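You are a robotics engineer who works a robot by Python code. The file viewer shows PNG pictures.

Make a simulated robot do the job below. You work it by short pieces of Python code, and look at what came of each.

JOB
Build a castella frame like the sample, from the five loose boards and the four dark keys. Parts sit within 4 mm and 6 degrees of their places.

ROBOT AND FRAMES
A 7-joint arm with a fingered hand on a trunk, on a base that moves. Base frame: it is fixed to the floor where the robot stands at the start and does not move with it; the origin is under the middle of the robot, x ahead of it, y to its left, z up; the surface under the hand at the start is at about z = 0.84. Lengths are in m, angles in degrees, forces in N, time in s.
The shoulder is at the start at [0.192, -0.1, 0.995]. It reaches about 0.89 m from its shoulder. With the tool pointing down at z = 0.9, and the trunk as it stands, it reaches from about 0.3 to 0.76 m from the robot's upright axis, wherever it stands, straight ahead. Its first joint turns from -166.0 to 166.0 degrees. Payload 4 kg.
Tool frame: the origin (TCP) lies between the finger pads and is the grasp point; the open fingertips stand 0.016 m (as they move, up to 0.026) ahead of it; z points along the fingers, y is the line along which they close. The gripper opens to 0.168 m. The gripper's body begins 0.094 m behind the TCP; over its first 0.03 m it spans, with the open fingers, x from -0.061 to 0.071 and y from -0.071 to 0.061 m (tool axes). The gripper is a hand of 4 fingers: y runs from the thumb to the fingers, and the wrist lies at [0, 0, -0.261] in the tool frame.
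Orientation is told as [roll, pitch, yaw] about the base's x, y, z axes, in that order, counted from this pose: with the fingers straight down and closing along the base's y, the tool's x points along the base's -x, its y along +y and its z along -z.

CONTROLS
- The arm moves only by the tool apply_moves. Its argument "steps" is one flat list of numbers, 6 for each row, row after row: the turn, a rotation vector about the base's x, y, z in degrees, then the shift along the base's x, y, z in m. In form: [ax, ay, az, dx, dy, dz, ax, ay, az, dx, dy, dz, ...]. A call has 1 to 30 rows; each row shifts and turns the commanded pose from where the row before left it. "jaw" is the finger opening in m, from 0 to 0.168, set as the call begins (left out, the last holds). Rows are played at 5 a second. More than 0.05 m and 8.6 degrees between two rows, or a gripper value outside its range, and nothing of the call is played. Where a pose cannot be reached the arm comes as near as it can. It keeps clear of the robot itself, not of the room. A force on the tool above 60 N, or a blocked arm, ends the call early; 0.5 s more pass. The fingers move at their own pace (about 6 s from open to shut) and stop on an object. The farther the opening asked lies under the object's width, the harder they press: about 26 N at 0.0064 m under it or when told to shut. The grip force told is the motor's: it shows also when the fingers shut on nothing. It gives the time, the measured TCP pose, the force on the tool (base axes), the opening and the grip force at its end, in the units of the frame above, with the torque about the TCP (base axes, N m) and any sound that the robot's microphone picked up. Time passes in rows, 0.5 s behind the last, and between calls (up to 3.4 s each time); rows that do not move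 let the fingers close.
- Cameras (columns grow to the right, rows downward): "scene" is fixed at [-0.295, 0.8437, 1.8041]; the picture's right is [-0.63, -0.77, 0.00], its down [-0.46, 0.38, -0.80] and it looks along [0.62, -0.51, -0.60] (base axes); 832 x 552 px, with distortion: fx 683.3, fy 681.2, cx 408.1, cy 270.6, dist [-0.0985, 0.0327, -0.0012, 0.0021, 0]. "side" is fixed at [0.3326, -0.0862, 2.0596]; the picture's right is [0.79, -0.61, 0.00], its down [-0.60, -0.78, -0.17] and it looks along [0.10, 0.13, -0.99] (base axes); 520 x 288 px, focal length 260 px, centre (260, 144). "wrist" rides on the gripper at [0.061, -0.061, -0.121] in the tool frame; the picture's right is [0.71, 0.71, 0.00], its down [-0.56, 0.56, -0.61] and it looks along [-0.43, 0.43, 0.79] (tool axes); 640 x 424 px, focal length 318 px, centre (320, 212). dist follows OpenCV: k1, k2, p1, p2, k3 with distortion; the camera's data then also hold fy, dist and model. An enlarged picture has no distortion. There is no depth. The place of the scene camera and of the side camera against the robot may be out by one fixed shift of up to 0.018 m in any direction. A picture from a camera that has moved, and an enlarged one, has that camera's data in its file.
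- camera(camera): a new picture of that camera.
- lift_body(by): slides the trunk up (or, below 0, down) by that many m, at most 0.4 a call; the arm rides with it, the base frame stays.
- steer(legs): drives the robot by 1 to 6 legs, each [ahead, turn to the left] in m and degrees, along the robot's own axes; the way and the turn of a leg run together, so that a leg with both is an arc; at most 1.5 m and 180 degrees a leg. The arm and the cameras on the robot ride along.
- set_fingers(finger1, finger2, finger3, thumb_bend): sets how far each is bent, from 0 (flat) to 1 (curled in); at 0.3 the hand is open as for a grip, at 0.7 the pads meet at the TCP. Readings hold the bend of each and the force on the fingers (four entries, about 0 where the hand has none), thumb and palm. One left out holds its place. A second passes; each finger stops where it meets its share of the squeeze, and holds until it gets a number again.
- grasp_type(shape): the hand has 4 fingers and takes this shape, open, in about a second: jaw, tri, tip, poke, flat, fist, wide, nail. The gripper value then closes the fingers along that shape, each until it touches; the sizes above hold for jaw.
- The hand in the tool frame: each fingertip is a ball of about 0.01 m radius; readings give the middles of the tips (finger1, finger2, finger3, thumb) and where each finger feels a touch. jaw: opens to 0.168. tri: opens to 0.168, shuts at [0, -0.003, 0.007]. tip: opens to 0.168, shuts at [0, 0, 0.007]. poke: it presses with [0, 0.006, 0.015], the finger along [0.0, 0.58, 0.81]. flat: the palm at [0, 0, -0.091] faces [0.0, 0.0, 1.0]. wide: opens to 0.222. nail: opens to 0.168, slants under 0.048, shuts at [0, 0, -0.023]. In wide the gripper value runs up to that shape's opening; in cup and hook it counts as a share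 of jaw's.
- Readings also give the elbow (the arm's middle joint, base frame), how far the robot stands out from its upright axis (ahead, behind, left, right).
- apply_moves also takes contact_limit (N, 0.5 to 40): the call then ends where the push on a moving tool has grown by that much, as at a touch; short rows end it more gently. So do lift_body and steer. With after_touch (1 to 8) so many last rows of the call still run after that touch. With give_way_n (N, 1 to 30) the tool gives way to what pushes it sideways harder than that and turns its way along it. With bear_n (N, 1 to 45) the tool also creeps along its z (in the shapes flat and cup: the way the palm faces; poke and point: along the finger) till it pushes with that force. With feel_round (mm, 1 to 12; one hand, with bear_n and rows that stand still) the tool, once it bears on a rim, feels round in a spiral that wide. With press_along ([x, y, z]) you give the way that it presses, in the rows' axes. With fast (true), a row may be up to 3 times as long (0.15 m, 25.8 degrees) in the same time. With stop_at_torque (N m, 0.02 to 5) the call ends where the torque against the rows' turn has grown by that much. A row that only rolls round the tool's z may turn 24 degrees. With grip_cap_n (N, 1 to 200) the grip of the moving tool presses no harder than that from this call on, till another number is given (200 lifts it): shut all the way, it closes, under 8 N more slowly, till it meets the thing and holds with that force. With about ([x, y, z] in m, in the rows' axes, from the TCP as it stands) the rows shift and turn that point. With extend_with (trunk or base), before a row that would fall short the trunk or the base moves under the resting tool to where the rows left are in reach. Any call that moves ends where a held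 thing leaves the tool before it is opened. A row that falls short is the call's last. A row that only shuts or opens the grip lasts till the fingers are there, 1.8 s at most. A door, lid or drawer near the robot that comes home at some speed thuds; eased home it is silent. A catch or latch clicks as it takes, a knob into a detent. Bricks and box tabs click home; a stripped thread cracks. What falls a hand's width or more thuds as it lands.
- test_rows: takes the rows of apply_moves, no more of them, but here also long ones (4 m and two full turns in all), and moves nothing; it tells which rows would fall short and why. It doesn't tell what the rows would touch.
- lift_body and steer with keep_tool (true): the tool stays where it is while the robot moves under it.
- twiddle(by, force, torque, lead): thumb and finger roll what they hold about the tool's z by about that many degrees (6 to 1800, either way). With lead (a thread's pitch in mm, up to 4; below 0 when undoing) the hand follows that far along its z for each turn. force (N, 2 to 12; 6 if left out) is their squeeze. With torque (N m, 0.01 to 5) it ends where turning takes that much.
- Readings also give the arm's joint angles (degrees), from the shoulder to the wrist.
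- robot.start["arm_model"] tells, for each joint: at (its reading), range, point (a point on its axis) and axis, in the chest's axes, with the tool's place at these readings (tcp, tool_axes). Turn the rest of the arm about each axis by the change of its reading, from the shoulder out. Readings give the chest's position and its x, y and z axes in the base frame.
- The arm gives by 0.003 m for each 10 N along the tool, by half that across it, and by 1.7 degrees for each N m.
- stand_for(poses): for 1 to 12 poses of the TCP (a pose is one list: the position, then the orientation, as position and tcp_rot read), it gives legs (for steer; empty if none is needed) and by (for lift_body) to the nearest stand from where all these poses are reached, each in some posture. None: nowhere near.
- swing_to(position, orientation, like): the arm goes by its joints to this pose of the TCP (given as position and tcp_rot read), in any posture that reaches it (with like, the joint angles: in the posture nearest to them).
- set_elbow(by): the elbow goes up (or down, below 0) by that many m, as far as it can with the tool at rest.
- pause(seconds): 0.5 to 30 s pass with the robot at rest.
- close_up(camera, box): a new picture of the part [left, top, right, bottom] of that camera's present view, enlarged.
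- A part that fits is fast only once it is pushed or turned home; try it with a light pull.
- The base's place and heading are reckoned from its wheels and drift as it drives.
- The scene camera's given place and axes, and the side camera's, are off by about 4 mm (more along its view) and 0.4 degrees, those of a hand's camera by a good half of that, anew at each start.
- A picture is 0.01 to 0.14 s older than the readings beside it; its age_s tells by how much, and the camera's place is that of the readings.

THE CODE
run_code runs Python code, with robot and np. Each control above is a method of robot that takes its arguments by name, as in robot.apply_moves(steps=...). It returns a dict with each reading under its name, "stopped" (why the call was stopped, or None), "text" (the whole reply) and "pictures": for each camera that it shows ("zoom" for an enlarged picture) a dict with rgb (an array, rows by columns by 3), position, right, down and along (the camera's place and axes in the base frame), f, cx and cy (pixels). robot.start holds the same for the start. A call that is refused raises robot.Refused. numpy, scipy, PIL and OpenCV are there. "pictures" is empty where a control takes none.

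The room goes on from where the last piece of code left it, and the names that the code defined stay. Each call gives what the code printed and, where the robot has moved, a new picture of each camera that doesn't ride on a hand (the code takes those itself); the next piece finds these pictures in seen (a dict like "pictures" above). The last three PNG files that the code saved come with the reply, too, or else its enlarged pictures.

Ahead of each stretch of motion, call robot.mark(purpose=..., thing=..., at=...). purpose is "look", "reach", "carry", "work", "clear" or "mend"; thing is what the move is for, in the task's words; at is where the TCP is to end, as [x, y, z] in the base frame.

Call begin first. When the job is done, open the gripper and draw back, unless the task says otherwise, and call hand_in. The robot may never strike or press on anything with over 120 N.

Request:
begin()

```text
The code runs in /workdir/runs/start0.
clock: 0.0
position: [0.4619, -0.0174, 1.1142]
tcp_rot: [0.0, -0.1, 0.1]
wrist_force: [-0.2, 0.4, -0.6]
ft_torque: [-0.02, 0.01, -0.01]
finger_gap: 0.1679
finger_force: 0.0
shape: jaw
bend: [0.3, 0.3, 0.3, 0.3]
finger forces: [0.1, 0.0, 0.0, 0.0, 0.0, 0.0]
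fingertips: [[0.093, 0.0, 0.0065], [-0.0009, 0.0929, 0.0072], [-0.0931, -0.0002, 0.0071], [-0.0004, -0.0926, 0.0071]]
joint angles: [37.3, -49.9, -8.0, 98.0, -17.8, 90.1, -59.5]
elbow: [0.19, -0.0987, 1.3391]
trunk travel left (down, up): [-0.559, 0.031]
robot x, y, heading: [-0.0034, -0.0017, 0.5]
stands out: [0.567, 0.255, 0.267, 0.267]
chest position: [0.0005, 0.0007, 1.0751]
chest axes: [[1.0, 0.0, 0.0], [0.0, 1.0, 0.0], [0.0, 0.0, 1.0]]
at 0 s; pictures: scene, side
```

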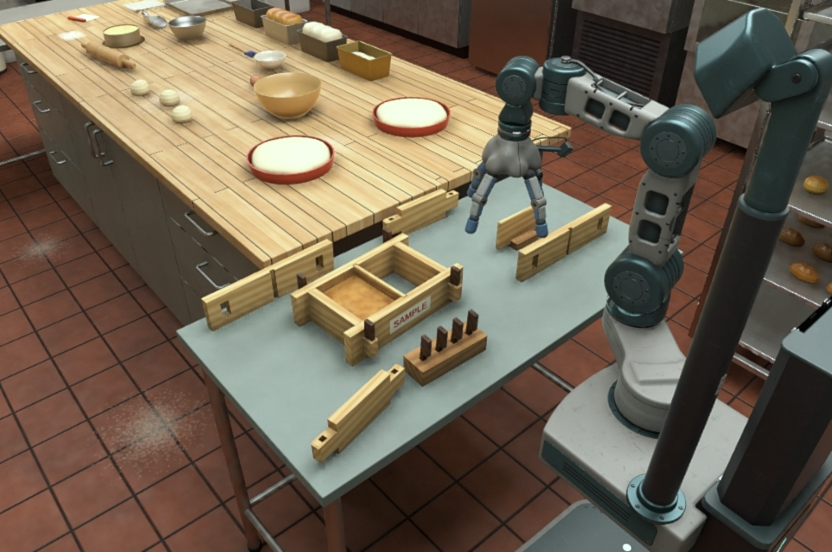

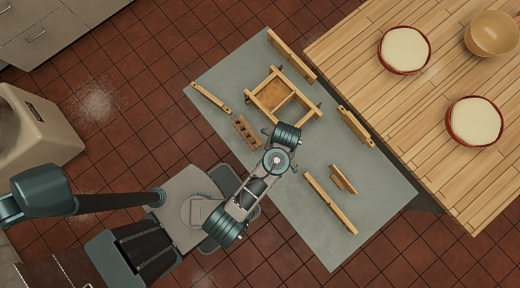

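```python
from PIL import Image
import json
print(robot.start.keys())
print(robot.start['arm_model'])
for k,v in robot.start['pictures'].items():
    print(k,{a:b for a,b in v.items() if a!='rgb'})
def cu(cam,box,name):
    r=robot.close_up(camera=cam,box=box)
    p=r['pictures']['zoom']
    Image.fromarray(p['rgb']).save(name+'.png')
    print(name,p['rgb'].shape,{a:b for a,b in p.items() if a!='rgb'})
    return p
Z={}
Z['s1']=cu('scene',[280,225,480,375],'s1')
Z['s2']=cu('scene',[190,225,350,345],'s2')
Z['s3']=cu('scene',[480,185,630,295],'s3')
```

```text
dict_keys(['stopped', 'text', 'clock', 'position', 'tcp_rot', 'wrist_force', 'ft_torque', 'finger_gap', 'finger_force', 'shape', 'bend', 'finger forces', 'fingertips', 'joint angles', 'elbow', 'trunk travel left (down, up)', 'robot x, y, heading', 'stands out', 'chest position', 'chest axes', 'pictures', 'arm_model'])
{'at': [37.25, -49.93, -8.02, 97.97, -17.79, 90.05, -59.53], 'range': [[-164.0, 164.0], [-135.0, 135.0], [-84.0, 118.0], [2.0, 147.0], [-84.0, 84.0], [-115.0, 115.0], [-172.0, 172.0]], 'point': [[0.06, 0.0, -0.1597], [0.1921, -0.1005, -0.0797], [0.1921, -0.1005, 0.0001], [0.1911, -0.1007, 0.2648], [0.3975, -0.0543, 0.3009], [0.462, -0.0163, 0.301], [0.462, -0.0163, 0.231]], 'axis': [[0.0, 0.0, -1.0], [0.0, 0.0, -1.0], [-0.2195, 0.9756, 0.0], [-0.2195, 0.9756, 0.0], [0.0009, 0.0002, -1.0], [-0.5071, 0.8619, -0.0003], [0.0001, -0.0002, -1.0]], 'slides': [False, False, False, False, False, False, False], 'tcp': [0.462, -0.0164, 0.0402], 'tool_axes': [[-1.0, -0.0001, -0.0001], [-0.0001, 1.0, -0.0002], [0.0001, -0.0002, -1.0]]}
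scene {'position': array([-0.295 ,  0.8437,  1.8041]), 'right': array([-0.6336, -0.7737,  0.    ]), 'down': array([-0.4627,  0.3789, -0.8014]), 'along': array([ 0.62  , -0.5078, -0.5981]), 'f': 683.3, 'cx': 408.1, 'cy': 270.6, 'fy': 681.2, 'dist': array([-0.0985,  0.0327, -0.0012,  0.0021,  0.    ]), 'model': 'radial', 'age_s': 0.073}
wrist {'position': array([ 0.4015, -0.0776,  1.2349]), 'right': array([-7.067e-01,  7.076e-01,  5.000e-04]), 'down': array([0.5579, 0.5567, 0.6156]), 'along': array([ 0.4354,  0.4352, -0.788 ]), 'f': 317.5, 'cx': 320.0, 'cy': 212.0, 'age_s': 0.026}
side {'position': array([ 0.3326, -0.0862,  2.0596]), 'right': array([ 0.7917, -0.6109,  0.    ]), 'down': array([-0.6024, -0.7807, -0.1665]), 'along': array([ 0.1017,  0.1318, -0.986 ]), 'f': 259.6, 'cx': 260.0, 'cy': 144.0, 'age_s': 0.068}
s1 (550, 832, 3) {'position': array([-0.295 ,  0.8437,  1.8041]), 'right': array([-0.6336, -0.7737,  0.    ]), 'down': array([-0.4627,  0.3789, -0.8014]), 'along': array([ 0.62  , -0.5078, -0.5981]), 'f': 2484.2, 'cx': 519.5, 'cy': 166.8, 'age_s': 0.073}
s2 (550, 832, 3) {'position': array([-0.295 ,  0.8437,  1.8041]), 'right': array([-0.6336, -0.7737,  0.    ]), 'down': array([-0.4627,  0.3789, -0.8014]), 'along': array([ 0.62  , -0.5078, -0.5981]), 'f': 3087.6, 'cx': 1046.9, 'cy': 208.5, 'age_s': 0.073}
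s3 (550, 832, 3) {'position': array([-0.295 ,  0.8437,  1.8041]), 'right': array([-0.6336, -0.7737,  0.    ]), 'down': array([-0.4627,  0.3789, -0.8014]), 'along': array([ 0.62  , -0.5078, -0.5981]), 'f': 3373.5, 'cx': -314.4, 'cy': 427.8, 'age_s': 0.073}
at 0 s; pictures: s1.png, s2.png, s3.png
```

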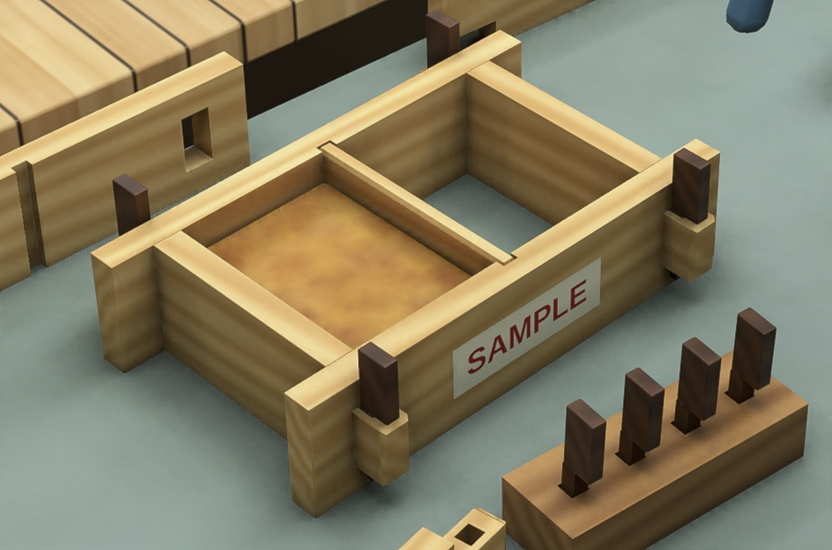

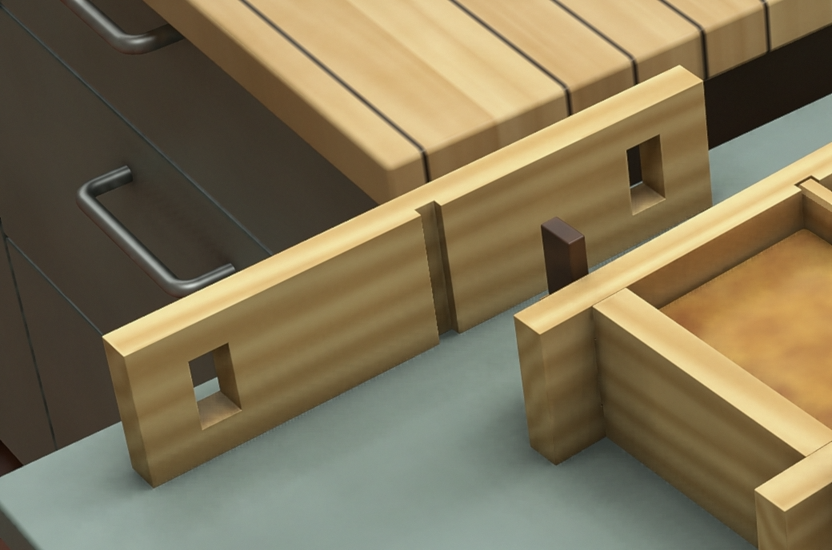

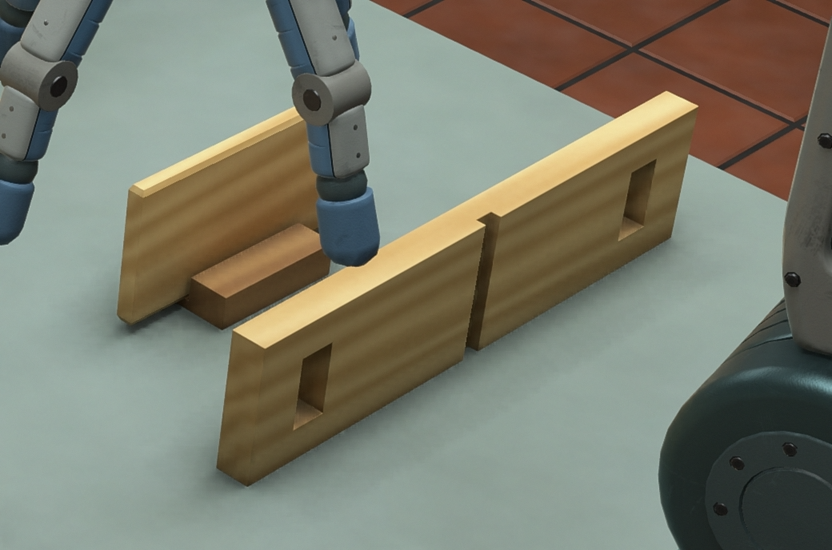

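```python
Z['s4']=cu('scene',[290,355,430,470],'s4')
Z['s5']=cu('scene',[365,175,485,255],'s5')
Z['s6']=cu('scene',[385,300,505,390],'s6')
```

```text
s4 (550, 832, 3) {'position': array([-0.295 ,  0.8437,  1.8041]), 'right': array([-0.6336, -0.7737,  0.    ]), 'down': array([-0.4627,  0.3789, -0.8014]), 'along': array([ 0.62  , -0.5078, -0.5981]), 'f': 3192.2, 'cx': 644.5, 'cy': -396.5, 'age_s': 0.073}
s5 (550, 832, 3) {'position': array([-0.295 ,  0.8437,  1.8041]), 'right': array([-0.6336, -0.7737,  0.    ]), 'down': array([-0.4627,  0.3789, -0.8014]), 'along': array([ 0.62  , -0.5078, -0.5981]), 'f': 4671.4, 'cx': 300.2, 'cy': 657.0, 'age_s': 0.073}
s6 (550, 832, 3) {'position': array([-0.295 ,  0.8437,  1.8041]), 'right': array([-0.6336, -0.7737,  0.    ]), 'down': array([-0.4627,  0.3789, -0.8014]), 'along': array([ 0.62  , -0.5078, -0.5981]), 'f': 4136.5, 'cx': 191.9, 'cy': -178.7, 'age_s': 0.073}
at 0 s; pictures: s4.png, s5.png, s6.png
```

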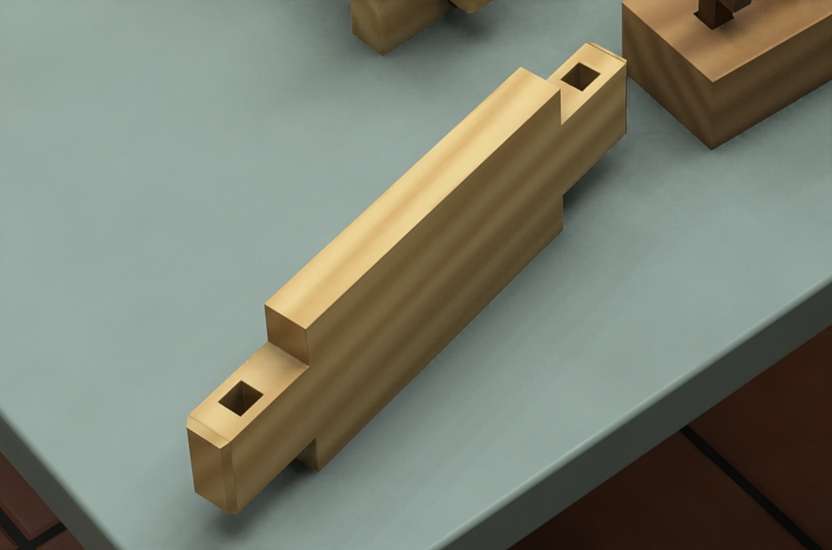

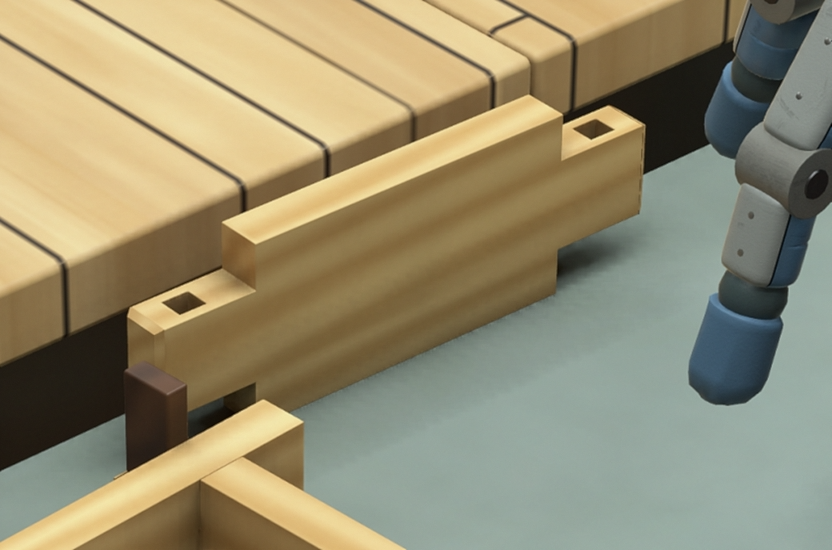

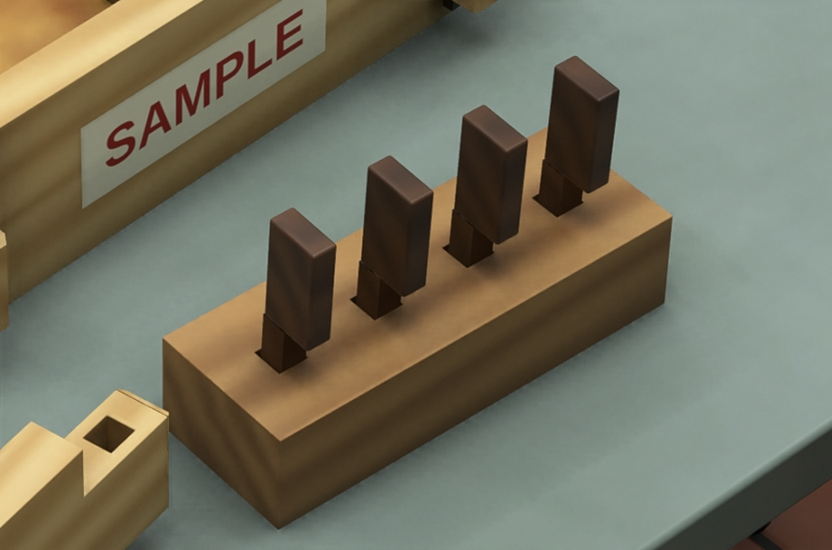

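```python
Z['t1']=cu('side',[180,15,350,160],'t1')
Z['t2']=cu('side',[270,95,430,250],'t2')
def cam(name,c='wrist'):
    r=robot.camera(camera=c); p=r['pictures'][c]
    Image.fromarray(p['rgb']).save(name+'.png'); Z[name]=p
    return p
cam('w0')
```

```text
t1 (288, 520, 3) {'position': array([ 0.3326, -0.0862,  2.0596]), 'right': array([ 0.7917, -0.6109,  0.    ]), 'down': array([-0.6024, -0.7807, -0.1665]), 'along': array([ 0.1017,  0.1318, -0.986 ]), 'f': 515.6, 'cx': 250.1, 'cy': 256.2, 'age_s': 0.068}
t2 (288, 520, 3) {'position': array([ 0.3326, -0.0862,  2.0596]), 'right': array([ 0.7917, -0.6109,  0.    ]), 'down': array([-0.6024, -0.7807, -0.1665]), 'along': array([ 0.1017,  0.1318, -0.986 ]), 'f': 482.3, 'cx': 92.8, 'cy': 91.0, 'age_s': 0.068}
at 0 s; pictures: t1.png, t2.png, w0.png
```

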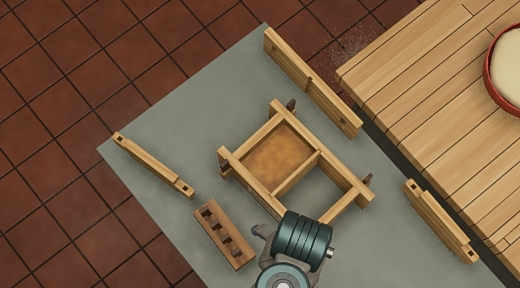

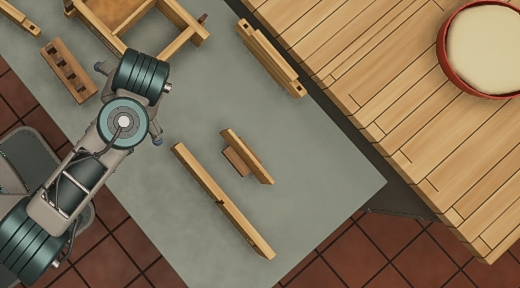

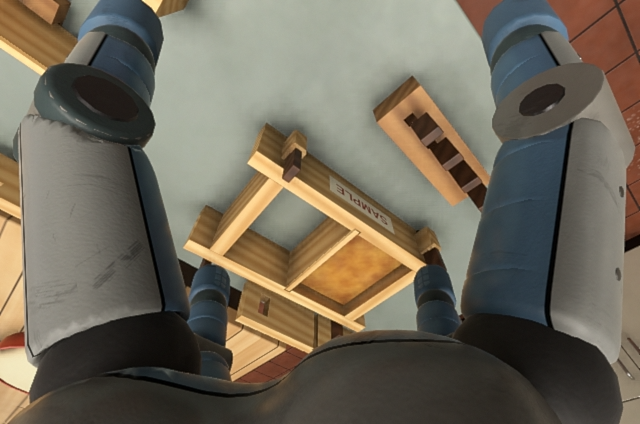

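```python
import cv2
def ray(p,u,v):
    if 'dist' in p and p.get('dist') is not None:
        K=np.array([[p['f'],0,p['cx']],[0,p['fy'],p['cy']],[0,0,1]])
        x,y=cv2.undistortPoints(np.array([[[u,v]]],float),K,np.array(p['dist']))[0,0]
    else:
        x=(u-p['cx'])/p['f']; y=(v-p['cy'])/p['f']
    d=np.array(p['along'])+x*np.array(p['right'])+y*np.array(p['down'])
    return np.array(p['position']),d/np.linalg.norm(d)
def onz(p,u,v,z):
    o,d=ray(p,u,v); return o+d*(z-o[2])/d[2]
def proj(p,X):
    X=np.atleast_2d(X)-np.array(p['position'])
    z=X@np.array(p['along']); x=X@np.array(p['right'])/z; y=X@np.array(p['down'])/z
    if p.get('dist') is not None:
        k1,k2,p1,p2,k3=p['dist']; r2=x*x+y*y; g=1+k1*r2+k2*r2*r2
        x,y=x*g+2*p1*x*y+p2*(r2+2*x*x), y*g+p1*(r2+2*y*y)+2*p2*x*y
    return np.stack([p['cx']+p['f']*x,p['cy']+p.get('fy',p['f'])*y],1)
def tri(obs):
    A=np.zeros((3,3));b=np.zeros(3)
    R=[ray(*o) for o in obs]
    for o,d in R:
        M=np.eye(3)-np.outer(d,d);A+=M;b+=M@o
    X=np.linalg.solve(A,b)
    return X,[np.linalg.norm(np.cross(X-o,d)) for o,d in R]
def cu(cam,box,name,scale=1):
    r=robot.close_up(camera=cam,box=[float(b) for b in box])
    p=r['pictures']['zoom']; Z[name]=p
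    im=Image.fromarray(p['rgb'])
    if scale!=1: im=im.resize((im.width*scale,im.height*scale),Image.BICUBIC)
    im.save(name+'.png')
    return p
np.set_printoptions(precision=4,suppress=True)
cu('side',[225,60,345,128],'t3',2)
cu('side',[268,160,404,238],'t4',2)
cu('side',[170,78,300,153],'t5',2);
```

```text
at 0 s; pictures: t3.png, t4.png, t5.png
```

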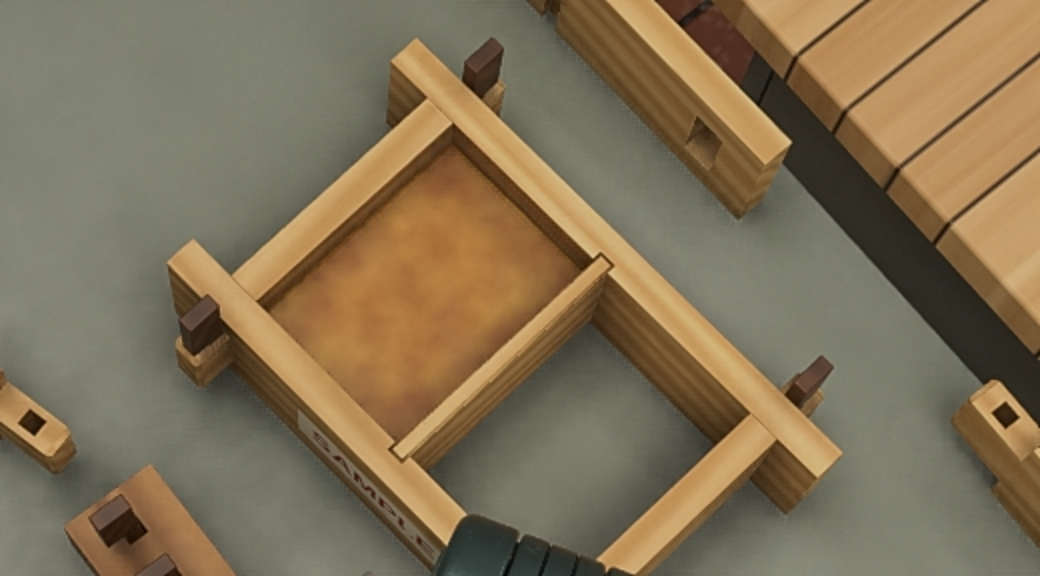

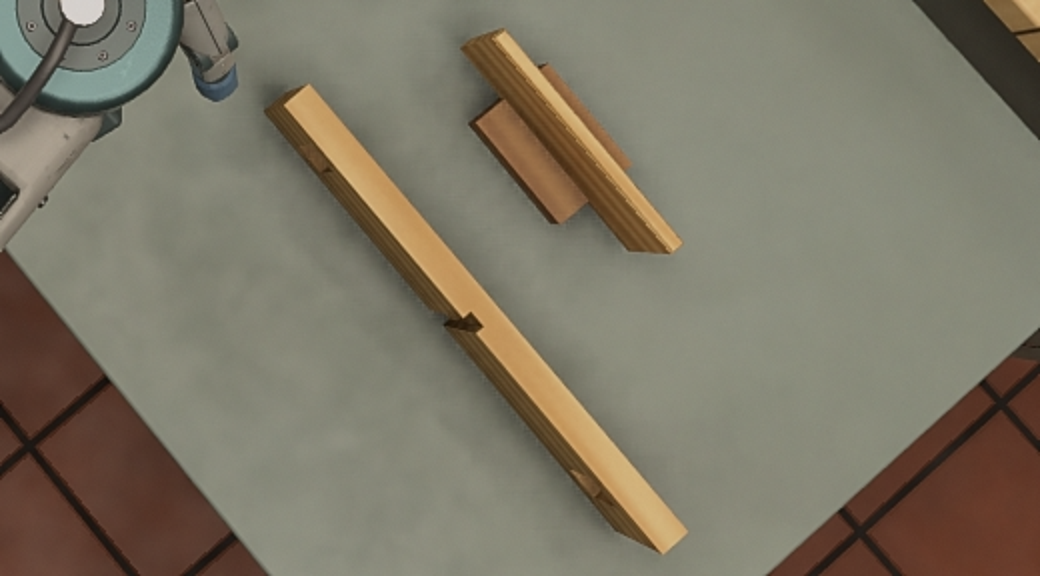

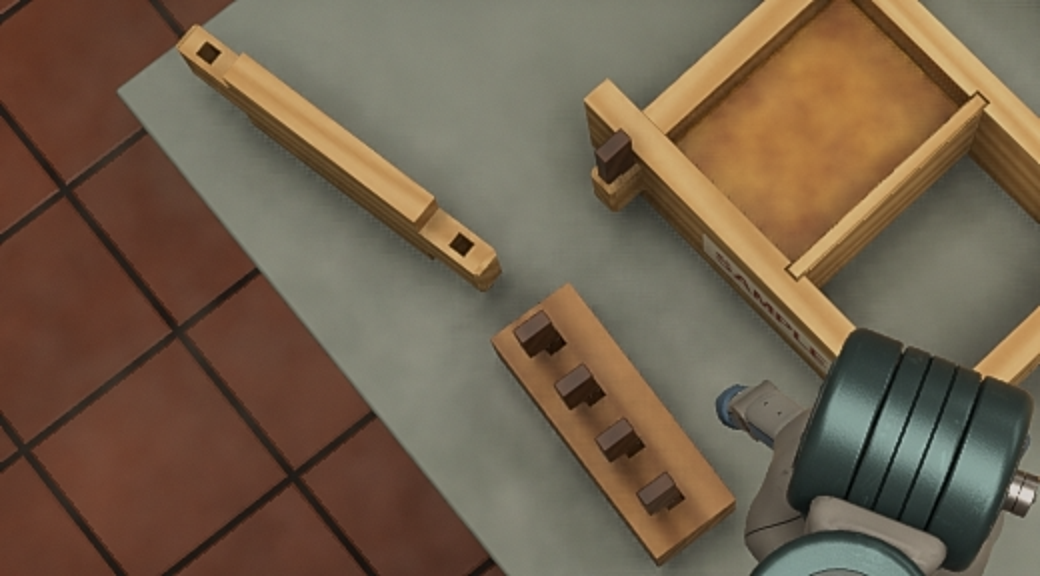

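```python
def T(a,ua,b,ub,name=''):
    sb=2 if b in('t3','t4','t5','t6','t7','t8') else 1
    X,e=tri([(Z[a],*ua),(Z[b],ub[0]/sb,ub[1]/sb)])
    print(name,X,np.round(np.array(e)*1000,1)); return X
a=T('s1',(91,251),'t3',(416,38),'smp far hi out')
b=T('s1',(107,268),'t3',(391,63),'smp far hi in')
c=T('s1',(499,30),'t3',(842,453),'smp far lo out')
d=T('s1',(521,42),'t3',(817,479),'smp far lo in')
e=T('s1',(285,393),'t3',(193,239),'near hi in')
f=T('s1',(305,411),'t3',(167,263),'near hi out')
print(np.linalg.norm(a-b),np.linalg.norm(a-c),np.linalg.norm(b-d),np.linalg.norm(b-e),np.linalg.norm(a-f))
print('side B')
a=T('s3',(233,331),'t4',(308,84)); b=T('s3',(265,348),'t4',(284,103)); c=T('s3',(667,91),'t4',(688,534)); d=T('s3',(698,106),'t4',(664,555)); e=T('s3',(248,486),'t4',(264,111))
print(np.linalg.norm(a-b),np.linalg.norm(a-c),np.linalg.norm(b-d),np.linalg.norm(b-e))
print('end 1')
a=T('s4',(265,305),'t5',(243,54)); b=T('s4',(306,329),'t5',(224,77)); c=T('s4',(520,67),'t5',(435,199)); d=T('s4',(560,91),'t5',(417,222))
print(np.linalg.norm(a-b),np.linalg.norm(a-c),np.linalg.norm(b-d))
a=T('s4',(241,398),'t5',(209,52)); b=T('s4',(580,77),'t5',(461,244));print(np.linalg.norm(a-b))
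cu('side',[250,18,370,90],'t6',2)
cu('side',[310,92,420,156],'t7',2)
cu('side',[205,108,292,156],'t8',2);
```

```text
smp far hi out [0.7281 0.3293 0.912 ] [4.2 4.2]
smp far hi in [0.7101 0.3283 0.9092] [2.6 2.6]
smp far lo out [0.7628 0.0005 0.9083] [5. 5.]
smp far lo in [ 0.7432 -0.0022  0.9078] [4.7 4.7]
near hi in [0.5588 0.312  0.9102] [4.1 4.1]
near hi out [0.5402 0.3109 0.909 ] [3. 3.]
0.018170844573305502 0.330614696421855 0.3321243519350297 0.15222494138380538 0.18875808603076596
side B
 [ 0.5381 -0.1601  0.906 ] [5. 5.]
 [ 0.519  -0.1603  0.9068] [5.5 5.5]
 [ 0.5483 -0.4957  0.9018] [5. 5.]
 [ 0.5294 -0.4962  0.9014] [5.2 5.2]
 [ 0.5192 -0.1613  0.8259] [5.3 5.3]
0.019119386444026207 0.33570873223613 0.3361316356473055 0.08090069652993655
end 1
 [0.3937 0.4608 0.9097] [2.9 2.9]
 [0.3758 0.4557 0.9093] [3.4 3.4]
 [0.4316 0.3156 0.9091] [3.2 3.2]
 [0.4139 0.3108 0.907 ] [4.1 4.1]
0.018697696926584243 0.15001805990742262 0.14990944466971656
 [0.3785 0.4836 0.8903] [3.5 3.5]
 [0.4283 0.2894 0.8897] [3.9 3.9]
0.20049557834532464
at 0 s; pictures: t6.png, t7.png, t8.png
```

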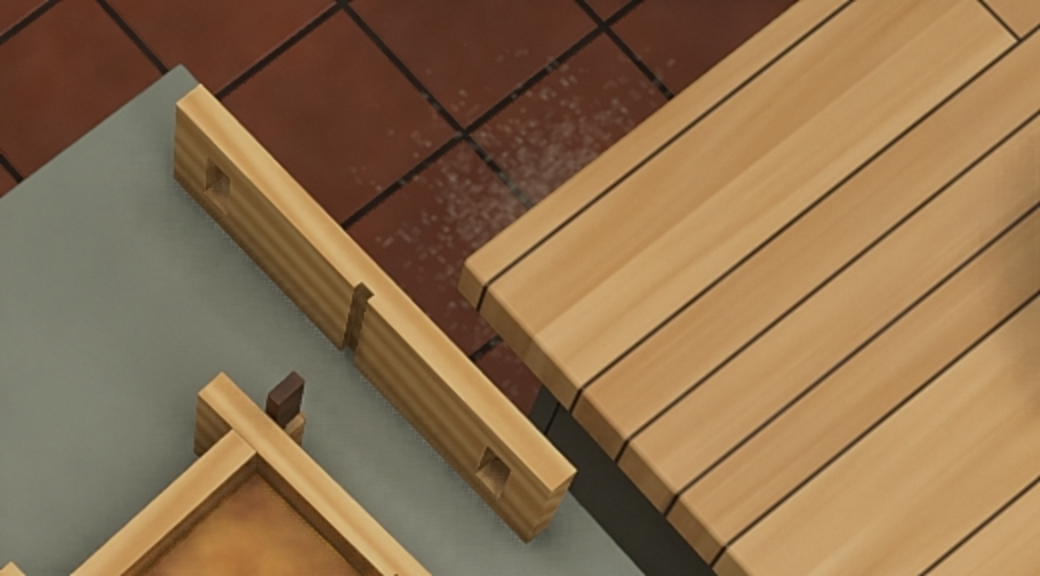

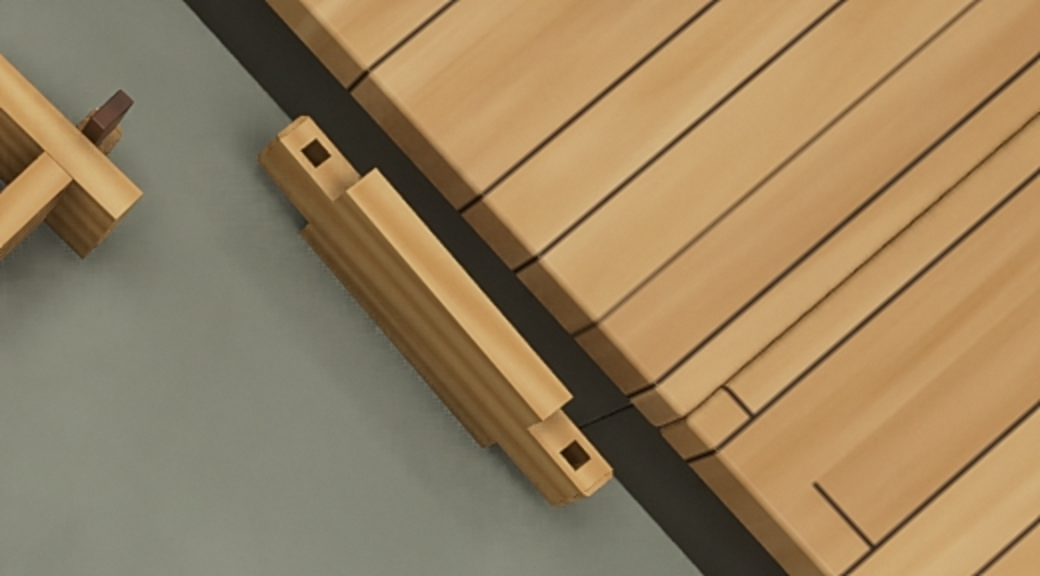

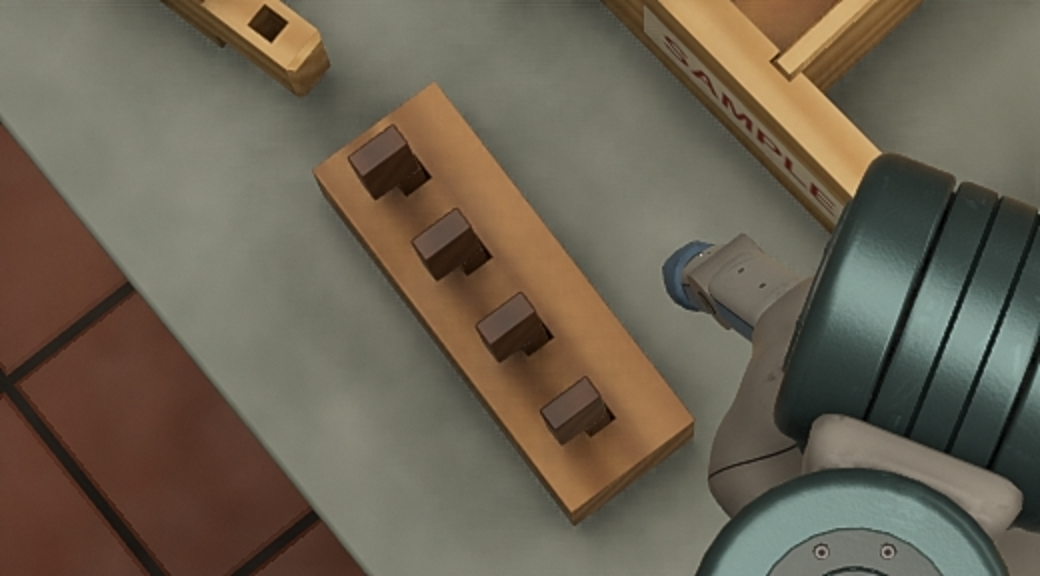

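```python
print('side A')
a=T('s2',(103,337),'t6',(200,84)); b=T('s2',(126,356),'t6',(177,105)); c=T('s2',(680,65),'t6',(577,472)); d=T('s2',(702,80),'t6',(553,495))
print(np.linalg.norm(a-b),np.linalg.norm(a-c),np.linalg.norm(b-d))
print('end 2')
a=T('s5',(222,221),'t7',(376,168)); b=T('s5',(256,244),'t7',(347,191)); c=T('s5',(529,95),'t7',(572,398)); d=T('s5',(563,115),'t7',(542,421))
print(np.linalg.norm(a-b),np.linalg.norm(a-c),np.linalg.norm(b-d))
print('divider'); T('s3',(137,189),'t4',(499,33)); print(onz(Z['t4'],678/2,247/2,0.905))
print('keys')
for u,v in [((303,232),(378,148)),((400,180),(441,231)),((494,128),(505,316)),((586,79),(570,402))]: T('s6',u,'t8',v)
print('holder')
for u,v in [((163,340),(435,83)),((282,441),(313,171)),((672,215),(574,514))]: T('s6',u,'t8',v)
S=robot.start['pictures']
Z['scene0']=S['scene'];Z['side0']=S['side']
print('table')
for u in [(182,91),(266,26),(418,193),(331,272)]: print(onz(S['side'],*u,0.828))
for u in [(178,331),(324,499)]: print(onz(S['scene'],*u,0.828))
print('bench', T('s2',(390,172),'t6',(465,262)))
for nm,p in [('A',[0.83,0.35,0.91]),('E2',[0.84,-0.14,0.91]),('E1',[0.40,0.385,0.91]),('b1',[0.45,-0.45,0.91]),('b2',[0.31,-0.33,0.91])]:
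    r=robot.stand_for(poses=[p+[0,0,45]]); print(nm,r['text'])
cu('scene',[480,220,832,552],'r1'); cu('side',[100,110,330,288],'r2',2);
```

```text
side A
 [0.8329 0.484  0.9117] [4. 4.]
 [0.8136 0.4818 0.9115] [3.8 3.8]
 [0.8546 0.1532 0.9092] [4.8 4.8]
 [0.8355 0.1516 0.9087] [3.8 3.8]
0.019419198722548853 0.3314881849812554 0.33098308393130405
end 2
 [ 0.8651 -0.0626  0.9084] [5.7 5.7]
 [ 0.8457 -0.0628  0.9077] [5.8 5.8]
 [ 0.8656 -0.2134  0.906 ] [5.8 5.8]
 [ 0.8457 -0.2131  0.9062] [5.8 5.8]
0.01945176062981405 0.1508745998913049 0.15025593035516868
divider
 [ 0.6467 -0.2064  0.9115] [5.4 5.4]
[ 0.6548 -0.3655  0.905 ]
keys
 [0.4286 0.2116 0.929 ] [4.4 4.4]
 [0.428  0.1717 0.9286] [4.5 4.5]
 [0.4275 0.1315 0.9284] [4.3 4.3]
 [0.4269 0.091  0.9277] [4.3 4.3]
holder
 [0.4682 0.2356 0.8676] [4. 4.]
 [0.4082 0.236  0.8686] [4.1 4.1]
 [0.4069 0.065  0.8667] [3.9 3.9]
table
[0.3155 0.528  0.828 ]
[0.8654 0.5531 0.828 ]
[ 0.9014 -0.5551  0.828 ]
[ 0.3571 -0.5707  0.828 ]
[0.8625 0.5388 0.828 ]
[0.3125 0.5274 0.828 ]
 [0.8971 0.3033 0.8867] [5.5 5.5]
bench [0.8971 0.3033 0.8867]
A legs: [[0.0, 65.6], [0.9062, 0.0], [0.0, -65.6]]
by: 0.0
E2 legs: [[0.3, 0.0]]
by: -0.2
E1 legs: [[0.0, -90.0], [-0.075, 0.0], [0.0, 90.0]]
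by: 0.0
b1 legs: []
by: 0.0
b2 legs: []
by: 0.0
at 0 s; pictures: scene, side, r1.png, r2.png
```

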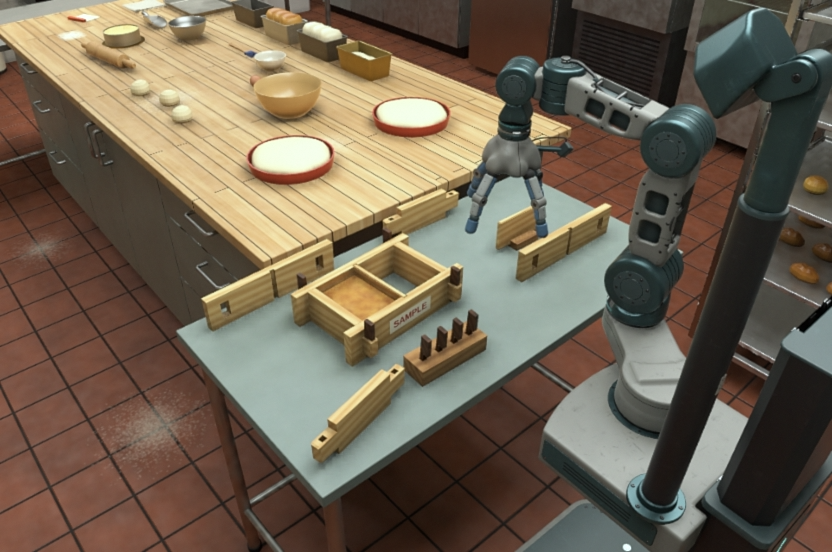

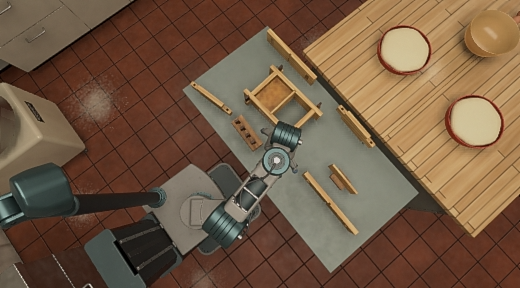

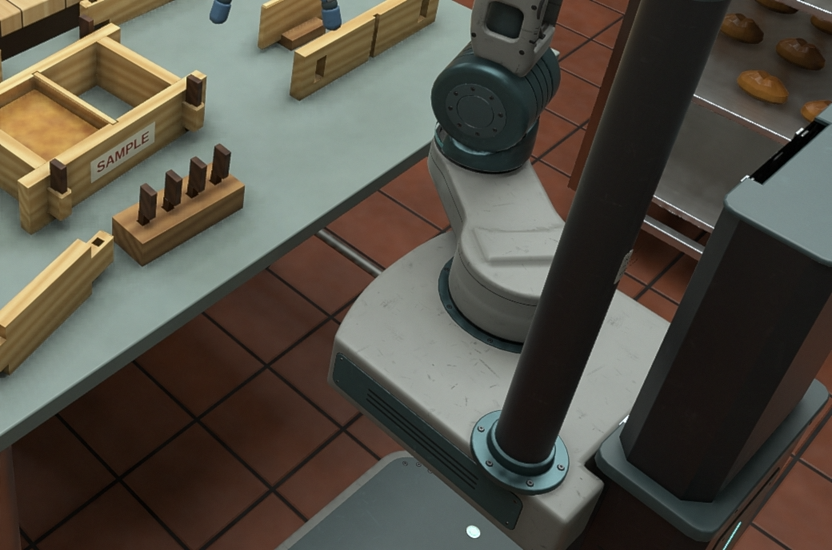

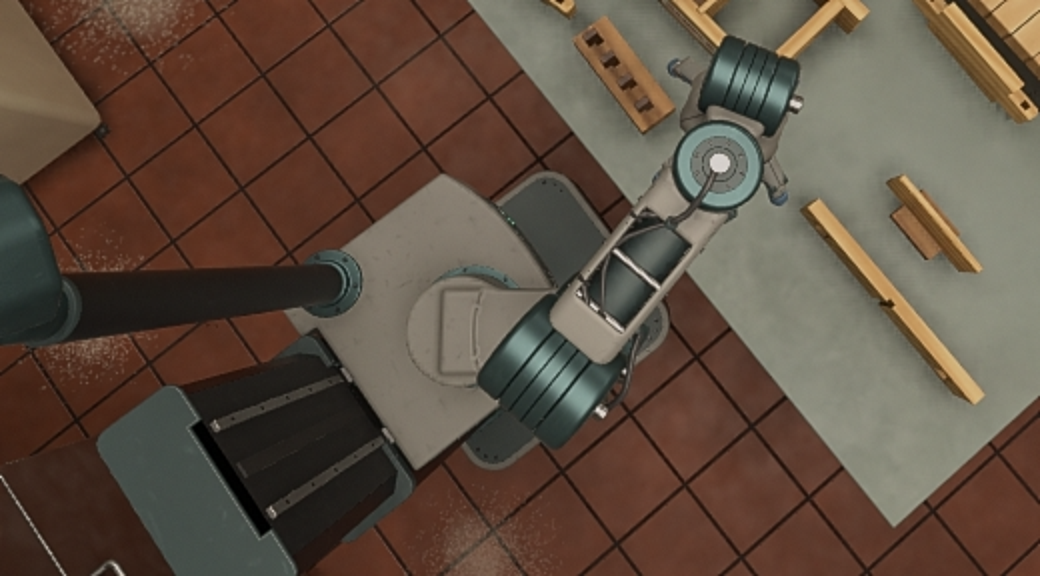

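```python
cu('scene',[300,235,345,280],'d1')
cu('scene',[300,425,345,470],'d2')
cu('scene',[345,312,395,368],'d3');
print([Z[k]['f'] for k in('d1','d2','d3')])
```

```text
[8304.6, 8072.6, 6659.0]
at 0 s; pictures: d1.png, d2.png, d3.png
```

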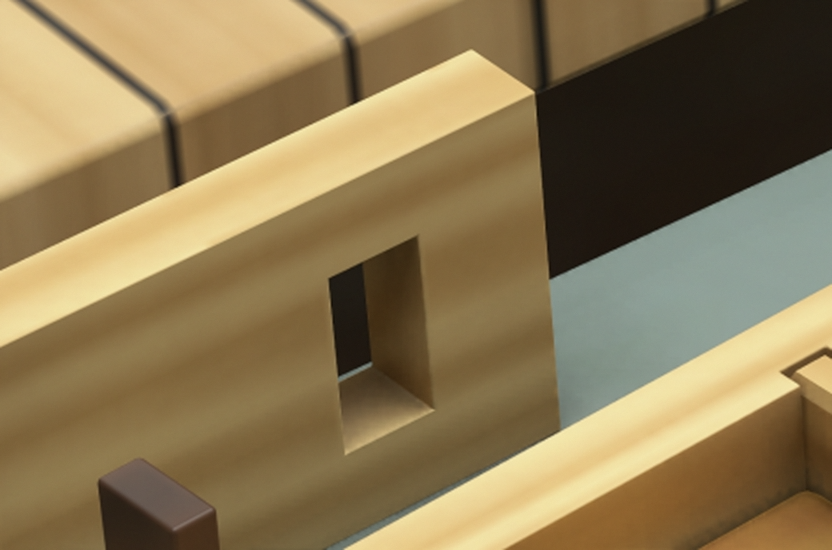

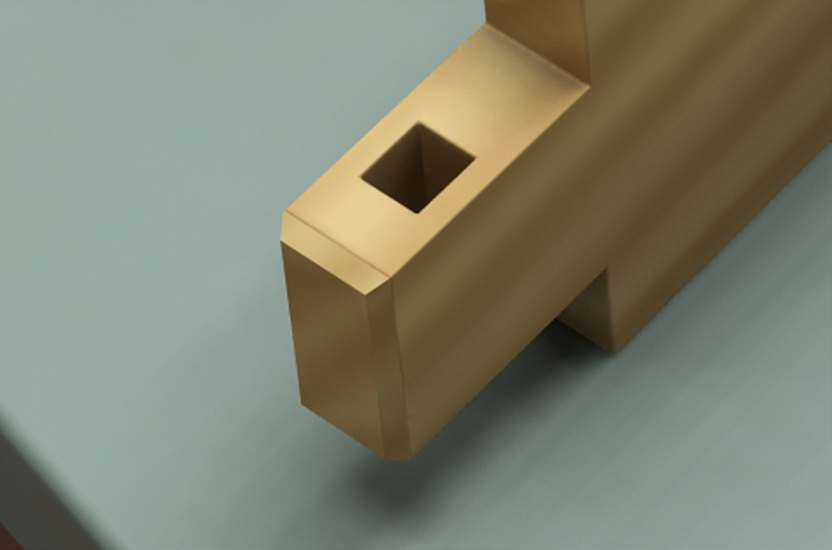

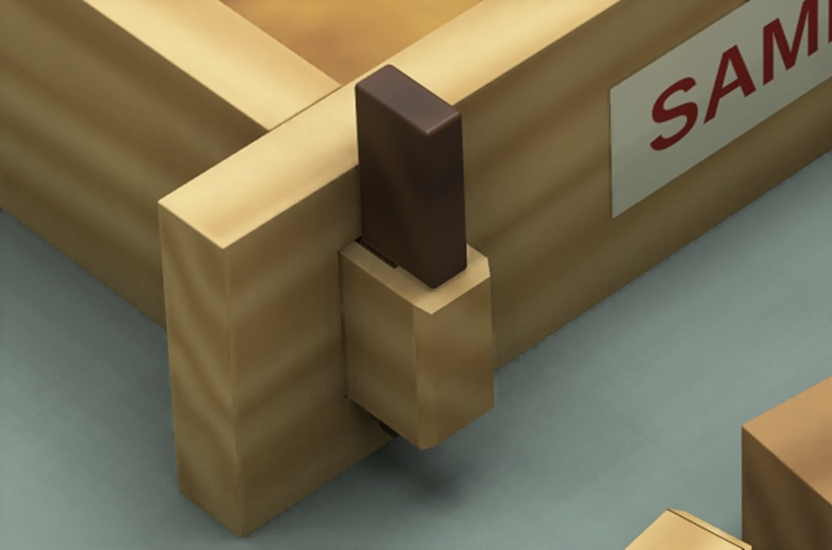

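```python
from scipy.optimize import least_squares
from scipy.spatial.transform import Rotation as Rot
from scipy.ndimage import map_coordinates, gaussian_filter
from PIL import ImageDraw
P=dict(L=.166,t=.019,H=.08,um=.125,mw=.021,m0=.019,m1=.061,ug=0.,gw=.012,gd=.008,
       b=.075,te=.019,n0=.02,n1=.06,tl=.117,ch=.003,uh=.1,hl=.0105,hw=.0105,
       dl=.081,dt=.009,dH=.08,zt=.828,kl=.02,kw=.009,kh=.04,ks=.009,kd=.046)
def setpose(n,x,y,yaw,z=0,rx=0,ry=0):
    P.update({n+'.x':x,n+'.y':y,n+'.yaw':yaw,n+'.z':z,n+'.rx':rx,n+'.ry':ry})
setpose('B',.5337,-.328,91.8); setpose('A',.834,.3177,93.8); setpose('E1',.4038,.3857,104.6); setpose('E2',.8555,-.138,90)
setpose('SF',.736,.164,95.8); setpose('SN',.5665,.147,-84.2); setpose('SE1',.6386,.28,5.8); setpose('SE2',.664,.031,5.8); setpose('D',.651,-.286,92)
for c in('scene','side','wrist'):
    for a in('x','y','z','rx','ry','rz'): P[c+'.'+a]=0.
KIND={'A':'side','B':'side','SF':'side','SN':'side','E1':'end','E2':'end','SE1':'end','SE2':'end','D':'div'}
def objT(n,P):
    R=Rot.from_euler('xyz',[P[n+'.rx'],P[n+'.ry'],P[n+'.yaw']],degrees=True).as_matrix()
    return R,np.array([P[n+'.x'],P[n+'.y'],P['zt']+P[n+'.z']])
def W(n,X,P_=None):
    R,t=objT(n,P_ or P); return np.asarray(X)@R.T+t
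def camname(p):
    pos=np.array(p['position'])
    return 'scene' if abs(pos[2]-1.8041)<1e-3 else 'side' if abs(pos[2]-2.0596)<1e-3 else 'wrist'
def corr(p,P_=None):
    P_=P_ or P; c=camname(p); q=dict(p)
    R=np.stack([p['right'],p['down'],p['along']],1); U,_,Vt=np.linalg.svd(R); R=U@Vt
    d=np.array([P_[c+'.x'],P_[c+'.y'],P_[c+'.z']])
    pos=np.array(p['position'])+(R@d if c=='wrist' else d)
    R=R@Rot.from_rotvec([P_[c+'.rx'],P_[c+'.ry'],P_[c+'.rz']],degrees=True).as_matrix()
    for g in p.get('grp',[]):   # further errors: of a stand or one reading
        Rg=Rot.from_rotvec([P_.get(g+'.rx',0),P_.get(g+'.ry',0),P_.get(g+'.rz',0)],degrees=True).as_matrix()
        o=PIV.get(g,pos)
        pos=Rg@(pos-o)+o+np.array([P_.get(g+'.x',0),P_.get(g+'.y',0),P_.get(g+'.z',0)]); R=Rg@R
    q['position']=pos; q['right'],q['down'],q['along']=R.T
    return q
PIV={}
PTS=[]
def add(pic,obj,lst,sc=1):
    for expr,uv in lst: PTS.append((pic,obj,compile(expr,'e','eval'),np.array(uv)/sc,expr))
add('s2','A',[('L,-t/2,H',(103,337)),('L,t/2,H',(126,356)),('-L,-t/2,H',(680,65)),('-L,t/2,H',(702,80)),('L,t/2,0',(153,487)),('um+mw/2,t/2,m1',(189,361)),('um-mw/2,t/2,m1',(230,342)),('um-mw/2,t/2,m0',(242,409)),('um+mw/2,t/2,m0',(202,430)),('ug+gw/2,t/2,H',(421,215)),('ug-gw/2,t/2,H',(441,206)),('ug-gw/2,t/2-gd,H',(434,201))])
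add('d1','A',[('-L,-t/2,H',(471,50)),('-L,t/2,H',(535,94)),('-L,t/2,0',(560,431)),('-um+mw/2,t/2,m1',(328,278)),('-um-mw/2,t/2,m1',(419,235)),('-um-mw/2,t/2,m0',(434,409)),('-um+mw/2,t/2,m0',(345,455))])
add('t6','A',[('L,-t/2,H',(200,84)),('L,t/2,H',(177,105)),('-L,-t/2,H',(577,472)),('-L,t/2,H',(553,495)),('-L,t/2,0',(528,542))],2)
add('s3','B',[('L,-t/2,H',(233,331)),('L,t/2,H',(265,348)),('-L,-t/2,H',(667,91)),('-L,t/2,H',(698,106)),('L,t/2,0',(248,486)),('L,-t/2,0',(217,468)),('-L,t/2,0',(671,239)),('ug+gw/2,t/2,H',(486,223)),('ug-gw/2,t/2,H',(500,216)),('-um-mw/2,t/2,m1',(657,159)),('um-mw/2,t/2,m1',(332,343))])
add('t4','B',[('L,-t/2,H',(308,84)),('L,t/2,H',(284,103)),('-L,-t/2,H',(688,534)),('-L,t/2,H',(664,555)),('L,t/2,0',(264,111))],2)
add('s4','E1',[('b,-te/2,H',(265,305)),('b,te/2,H',(306,329)),('-b,-te/2,H',(520,67)),('-b,te/2,H',(560,91)),('uh,0,n1',(241,398)),('-uh,0,n1',(580,77)),('b,te/2,0',(319,472)),('-b,te/2,0',(563,230))])
add('d2','E1',[('b,te/2,n1',(590,86)),('b,-te/2,n1',(487,23)),('tl,-te/2,n1',(285,209)),('tl,te/2,n1',(390,278)),('tl,te/2,n0',(410,460)),('b,te/2,0',(616,354)),('b,te/2,n0',(608,266)),('uh+hl/2,-hw/2,n1',(359,177)),('uh+hl/2,hw/2,n1',(417,214)),('uh-hl/2,hw/2,n1',(477,157)),('uh-hl/2,-hw/2,n1',(419,121))])
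add('t5','E1',[('b,-te/2,H',(243,54)),('b,te/2,H',(224,77)),('-b,-te/2,H',(435,199)),('-b,te/2,H',(417,222)),('uh,0,n1',(209,52)),('-uh,0,n1',(461,244))],2)
add('s5','E2',[('b,-te/2,H',(222,221)),('b,te/2,H',(256,244)),('-b,-te/2,H',(529,95)),('-b,te/2,H',(563,115)),('-b,te/2,0',(556,293)),('uh,0,n1',(184,303)),('-uh,0,n1',(593,129))])
add('t7','E2',[('b,-te/2,H',(376,168)),('b,te/2,H',(347,191)),('-b,-te/2,H',(572,398)),('-b,te/2,H',(542,421)),('uh,0,n1',(316,152)),('-uh,0,n1',(575,455))],2)
add('s1','SF',[('L,-t/2,H',(91,251)),('L,t/2,H',(107,268)),('-L,-t/2,H',(499,30)),('-L,t/2,H',(521,42)),('L,t/2,0',(124,373))])
add('t3','SF',[('L,-t/2,H',(416,38)),('L,t/2,H',(391,63)),('-L,-t/2,H',(842,453)),('-L,t/2,H',(817,479))],2)
add('s1','SN',[('-L,t/2,H',(285,393)),('-L,-t/2,H',(305,411)),('L,t/2,H',(697,139)),('L,-t/2,H',(719,152))])
add('d3','SN',[('-L,t/2,H',(158,202)),('-L,-t/2,H',(224,248)),('-L,-t/2,0',(244,538)),('-L,t/2,0',(180,491))])
add('t3','SN',[('-L,t/2,H',(193,239)),('-L,-t/2,H',(167,263))],2)
PRI={}
for c in('scene','side'):
    for a in 'xyz': PRI[c+'.'+a]=(0,.004); PRI[c+'.r'+a]=(0,.3)
for a in 'xyz': PRI['wrist.'+a]=(0,.002); PRI['wrist.r'+a]=(0,.2)
def scale_of(k): return 1. if k.endswith(('yaw','.rx','.ry','.rz')) else .01
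def solve_pts(pts,free,sig=1.,show=True):
    def res(x):
        Q=dict(P); Q.update(zip(free,x)); cs={}
        r=[]
        for pic,obj,ex,uv,_ in pts:
            if pic not in cs: cs[pic]=corr(Z[pic],Q)
            r+=list((proj(cs[pic],W(obj,eval(ex,{},Q),Q))[0]-uv)/sig)
        r+=[(Q[k]-PRI[k][0])/PRI[k][1] for k in free if k in PRI]
        return np.array(r)
    s=least_squares(res,[P[k] for k in free],x_scale=[scale_of(k) for k in free],loss='soft_l1')
    P.update(zip(free,s.x))
    if show: print('rms',np.sqrt(np.mean(s.fun**2)),'max',np.abs(s.fun).max()); print({k:round(float(P[k]),4) for k in free})
    return s
pf=lambda *ns:[n+'.'+a for n in ns for a in('x','y','yaw')]
cf=lambda *ns:[n+'.'+a for n in ns for a in('x','y','z','rx','ry','rz')]
s=solve_pts(PTS,'L t H um mw m0 m1 ug gw gd b te n0 n1 tl uh hl hw zt'.split()+pf('A','B','E1','E2','SF','SN')+cf('scene','side'))
```

```text
rms 0.7438745330268938 max 3.9945793135212284
{'L': 0.1644, 't': 0.0195, 'H': 0.0795, 'um': 0.1248, 'mw': 0.0212, 'm0': 0.0191, 'm1': 0.0602, 'ug': 0.0, 'gw': 0.011, 'gd': 0.0056, 'b': 0.0744, 'te': 0.0198, 'n0': 0.0198, 'n1': 0.0596, 'tl': 0.1167, 'uh': 0.0999, 'hl': 0.0125, 'hw': 0.011, 'zt': 0.8388, 'A.x': 0.8309, 'A.y': 0.3204, 'A.yaw': 93.5359, 'B.x': 0.5309, 'B.y': -0.32, 'B.yaw': 91.5569, 'E1.x': 0.4017, 'E1.y': 0.3873, 'E1.yaw': 104.5316, 'E2.x': 0.8511, 'E2.y': -0.1325, 'E2.yaw': 89.9135, 'SF.x': 0.7331, 'SF.y': 0.1668, 'SF.yaw': 95.7917, 'SN.x': 0.5639, 'SN.y': 0.1492, 'SN.yaw': -84.094, 'scene.x': 0.0014, 'scene.y': 0.0008, 'scene.z': -0.0004, 'scene.rx': 0.2722, 'scene.ry': -0.1391, 'scene.rz': -0.2098, 'side.x': -0.0014, 'side.y': -0.0008, 'side.z': 0.0004, 'side.rx': 0.0228, 'side.ry': -0.181, 'side.rz': 0.0659}
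at 0 s; pictures: none, as the robot has not moved
```

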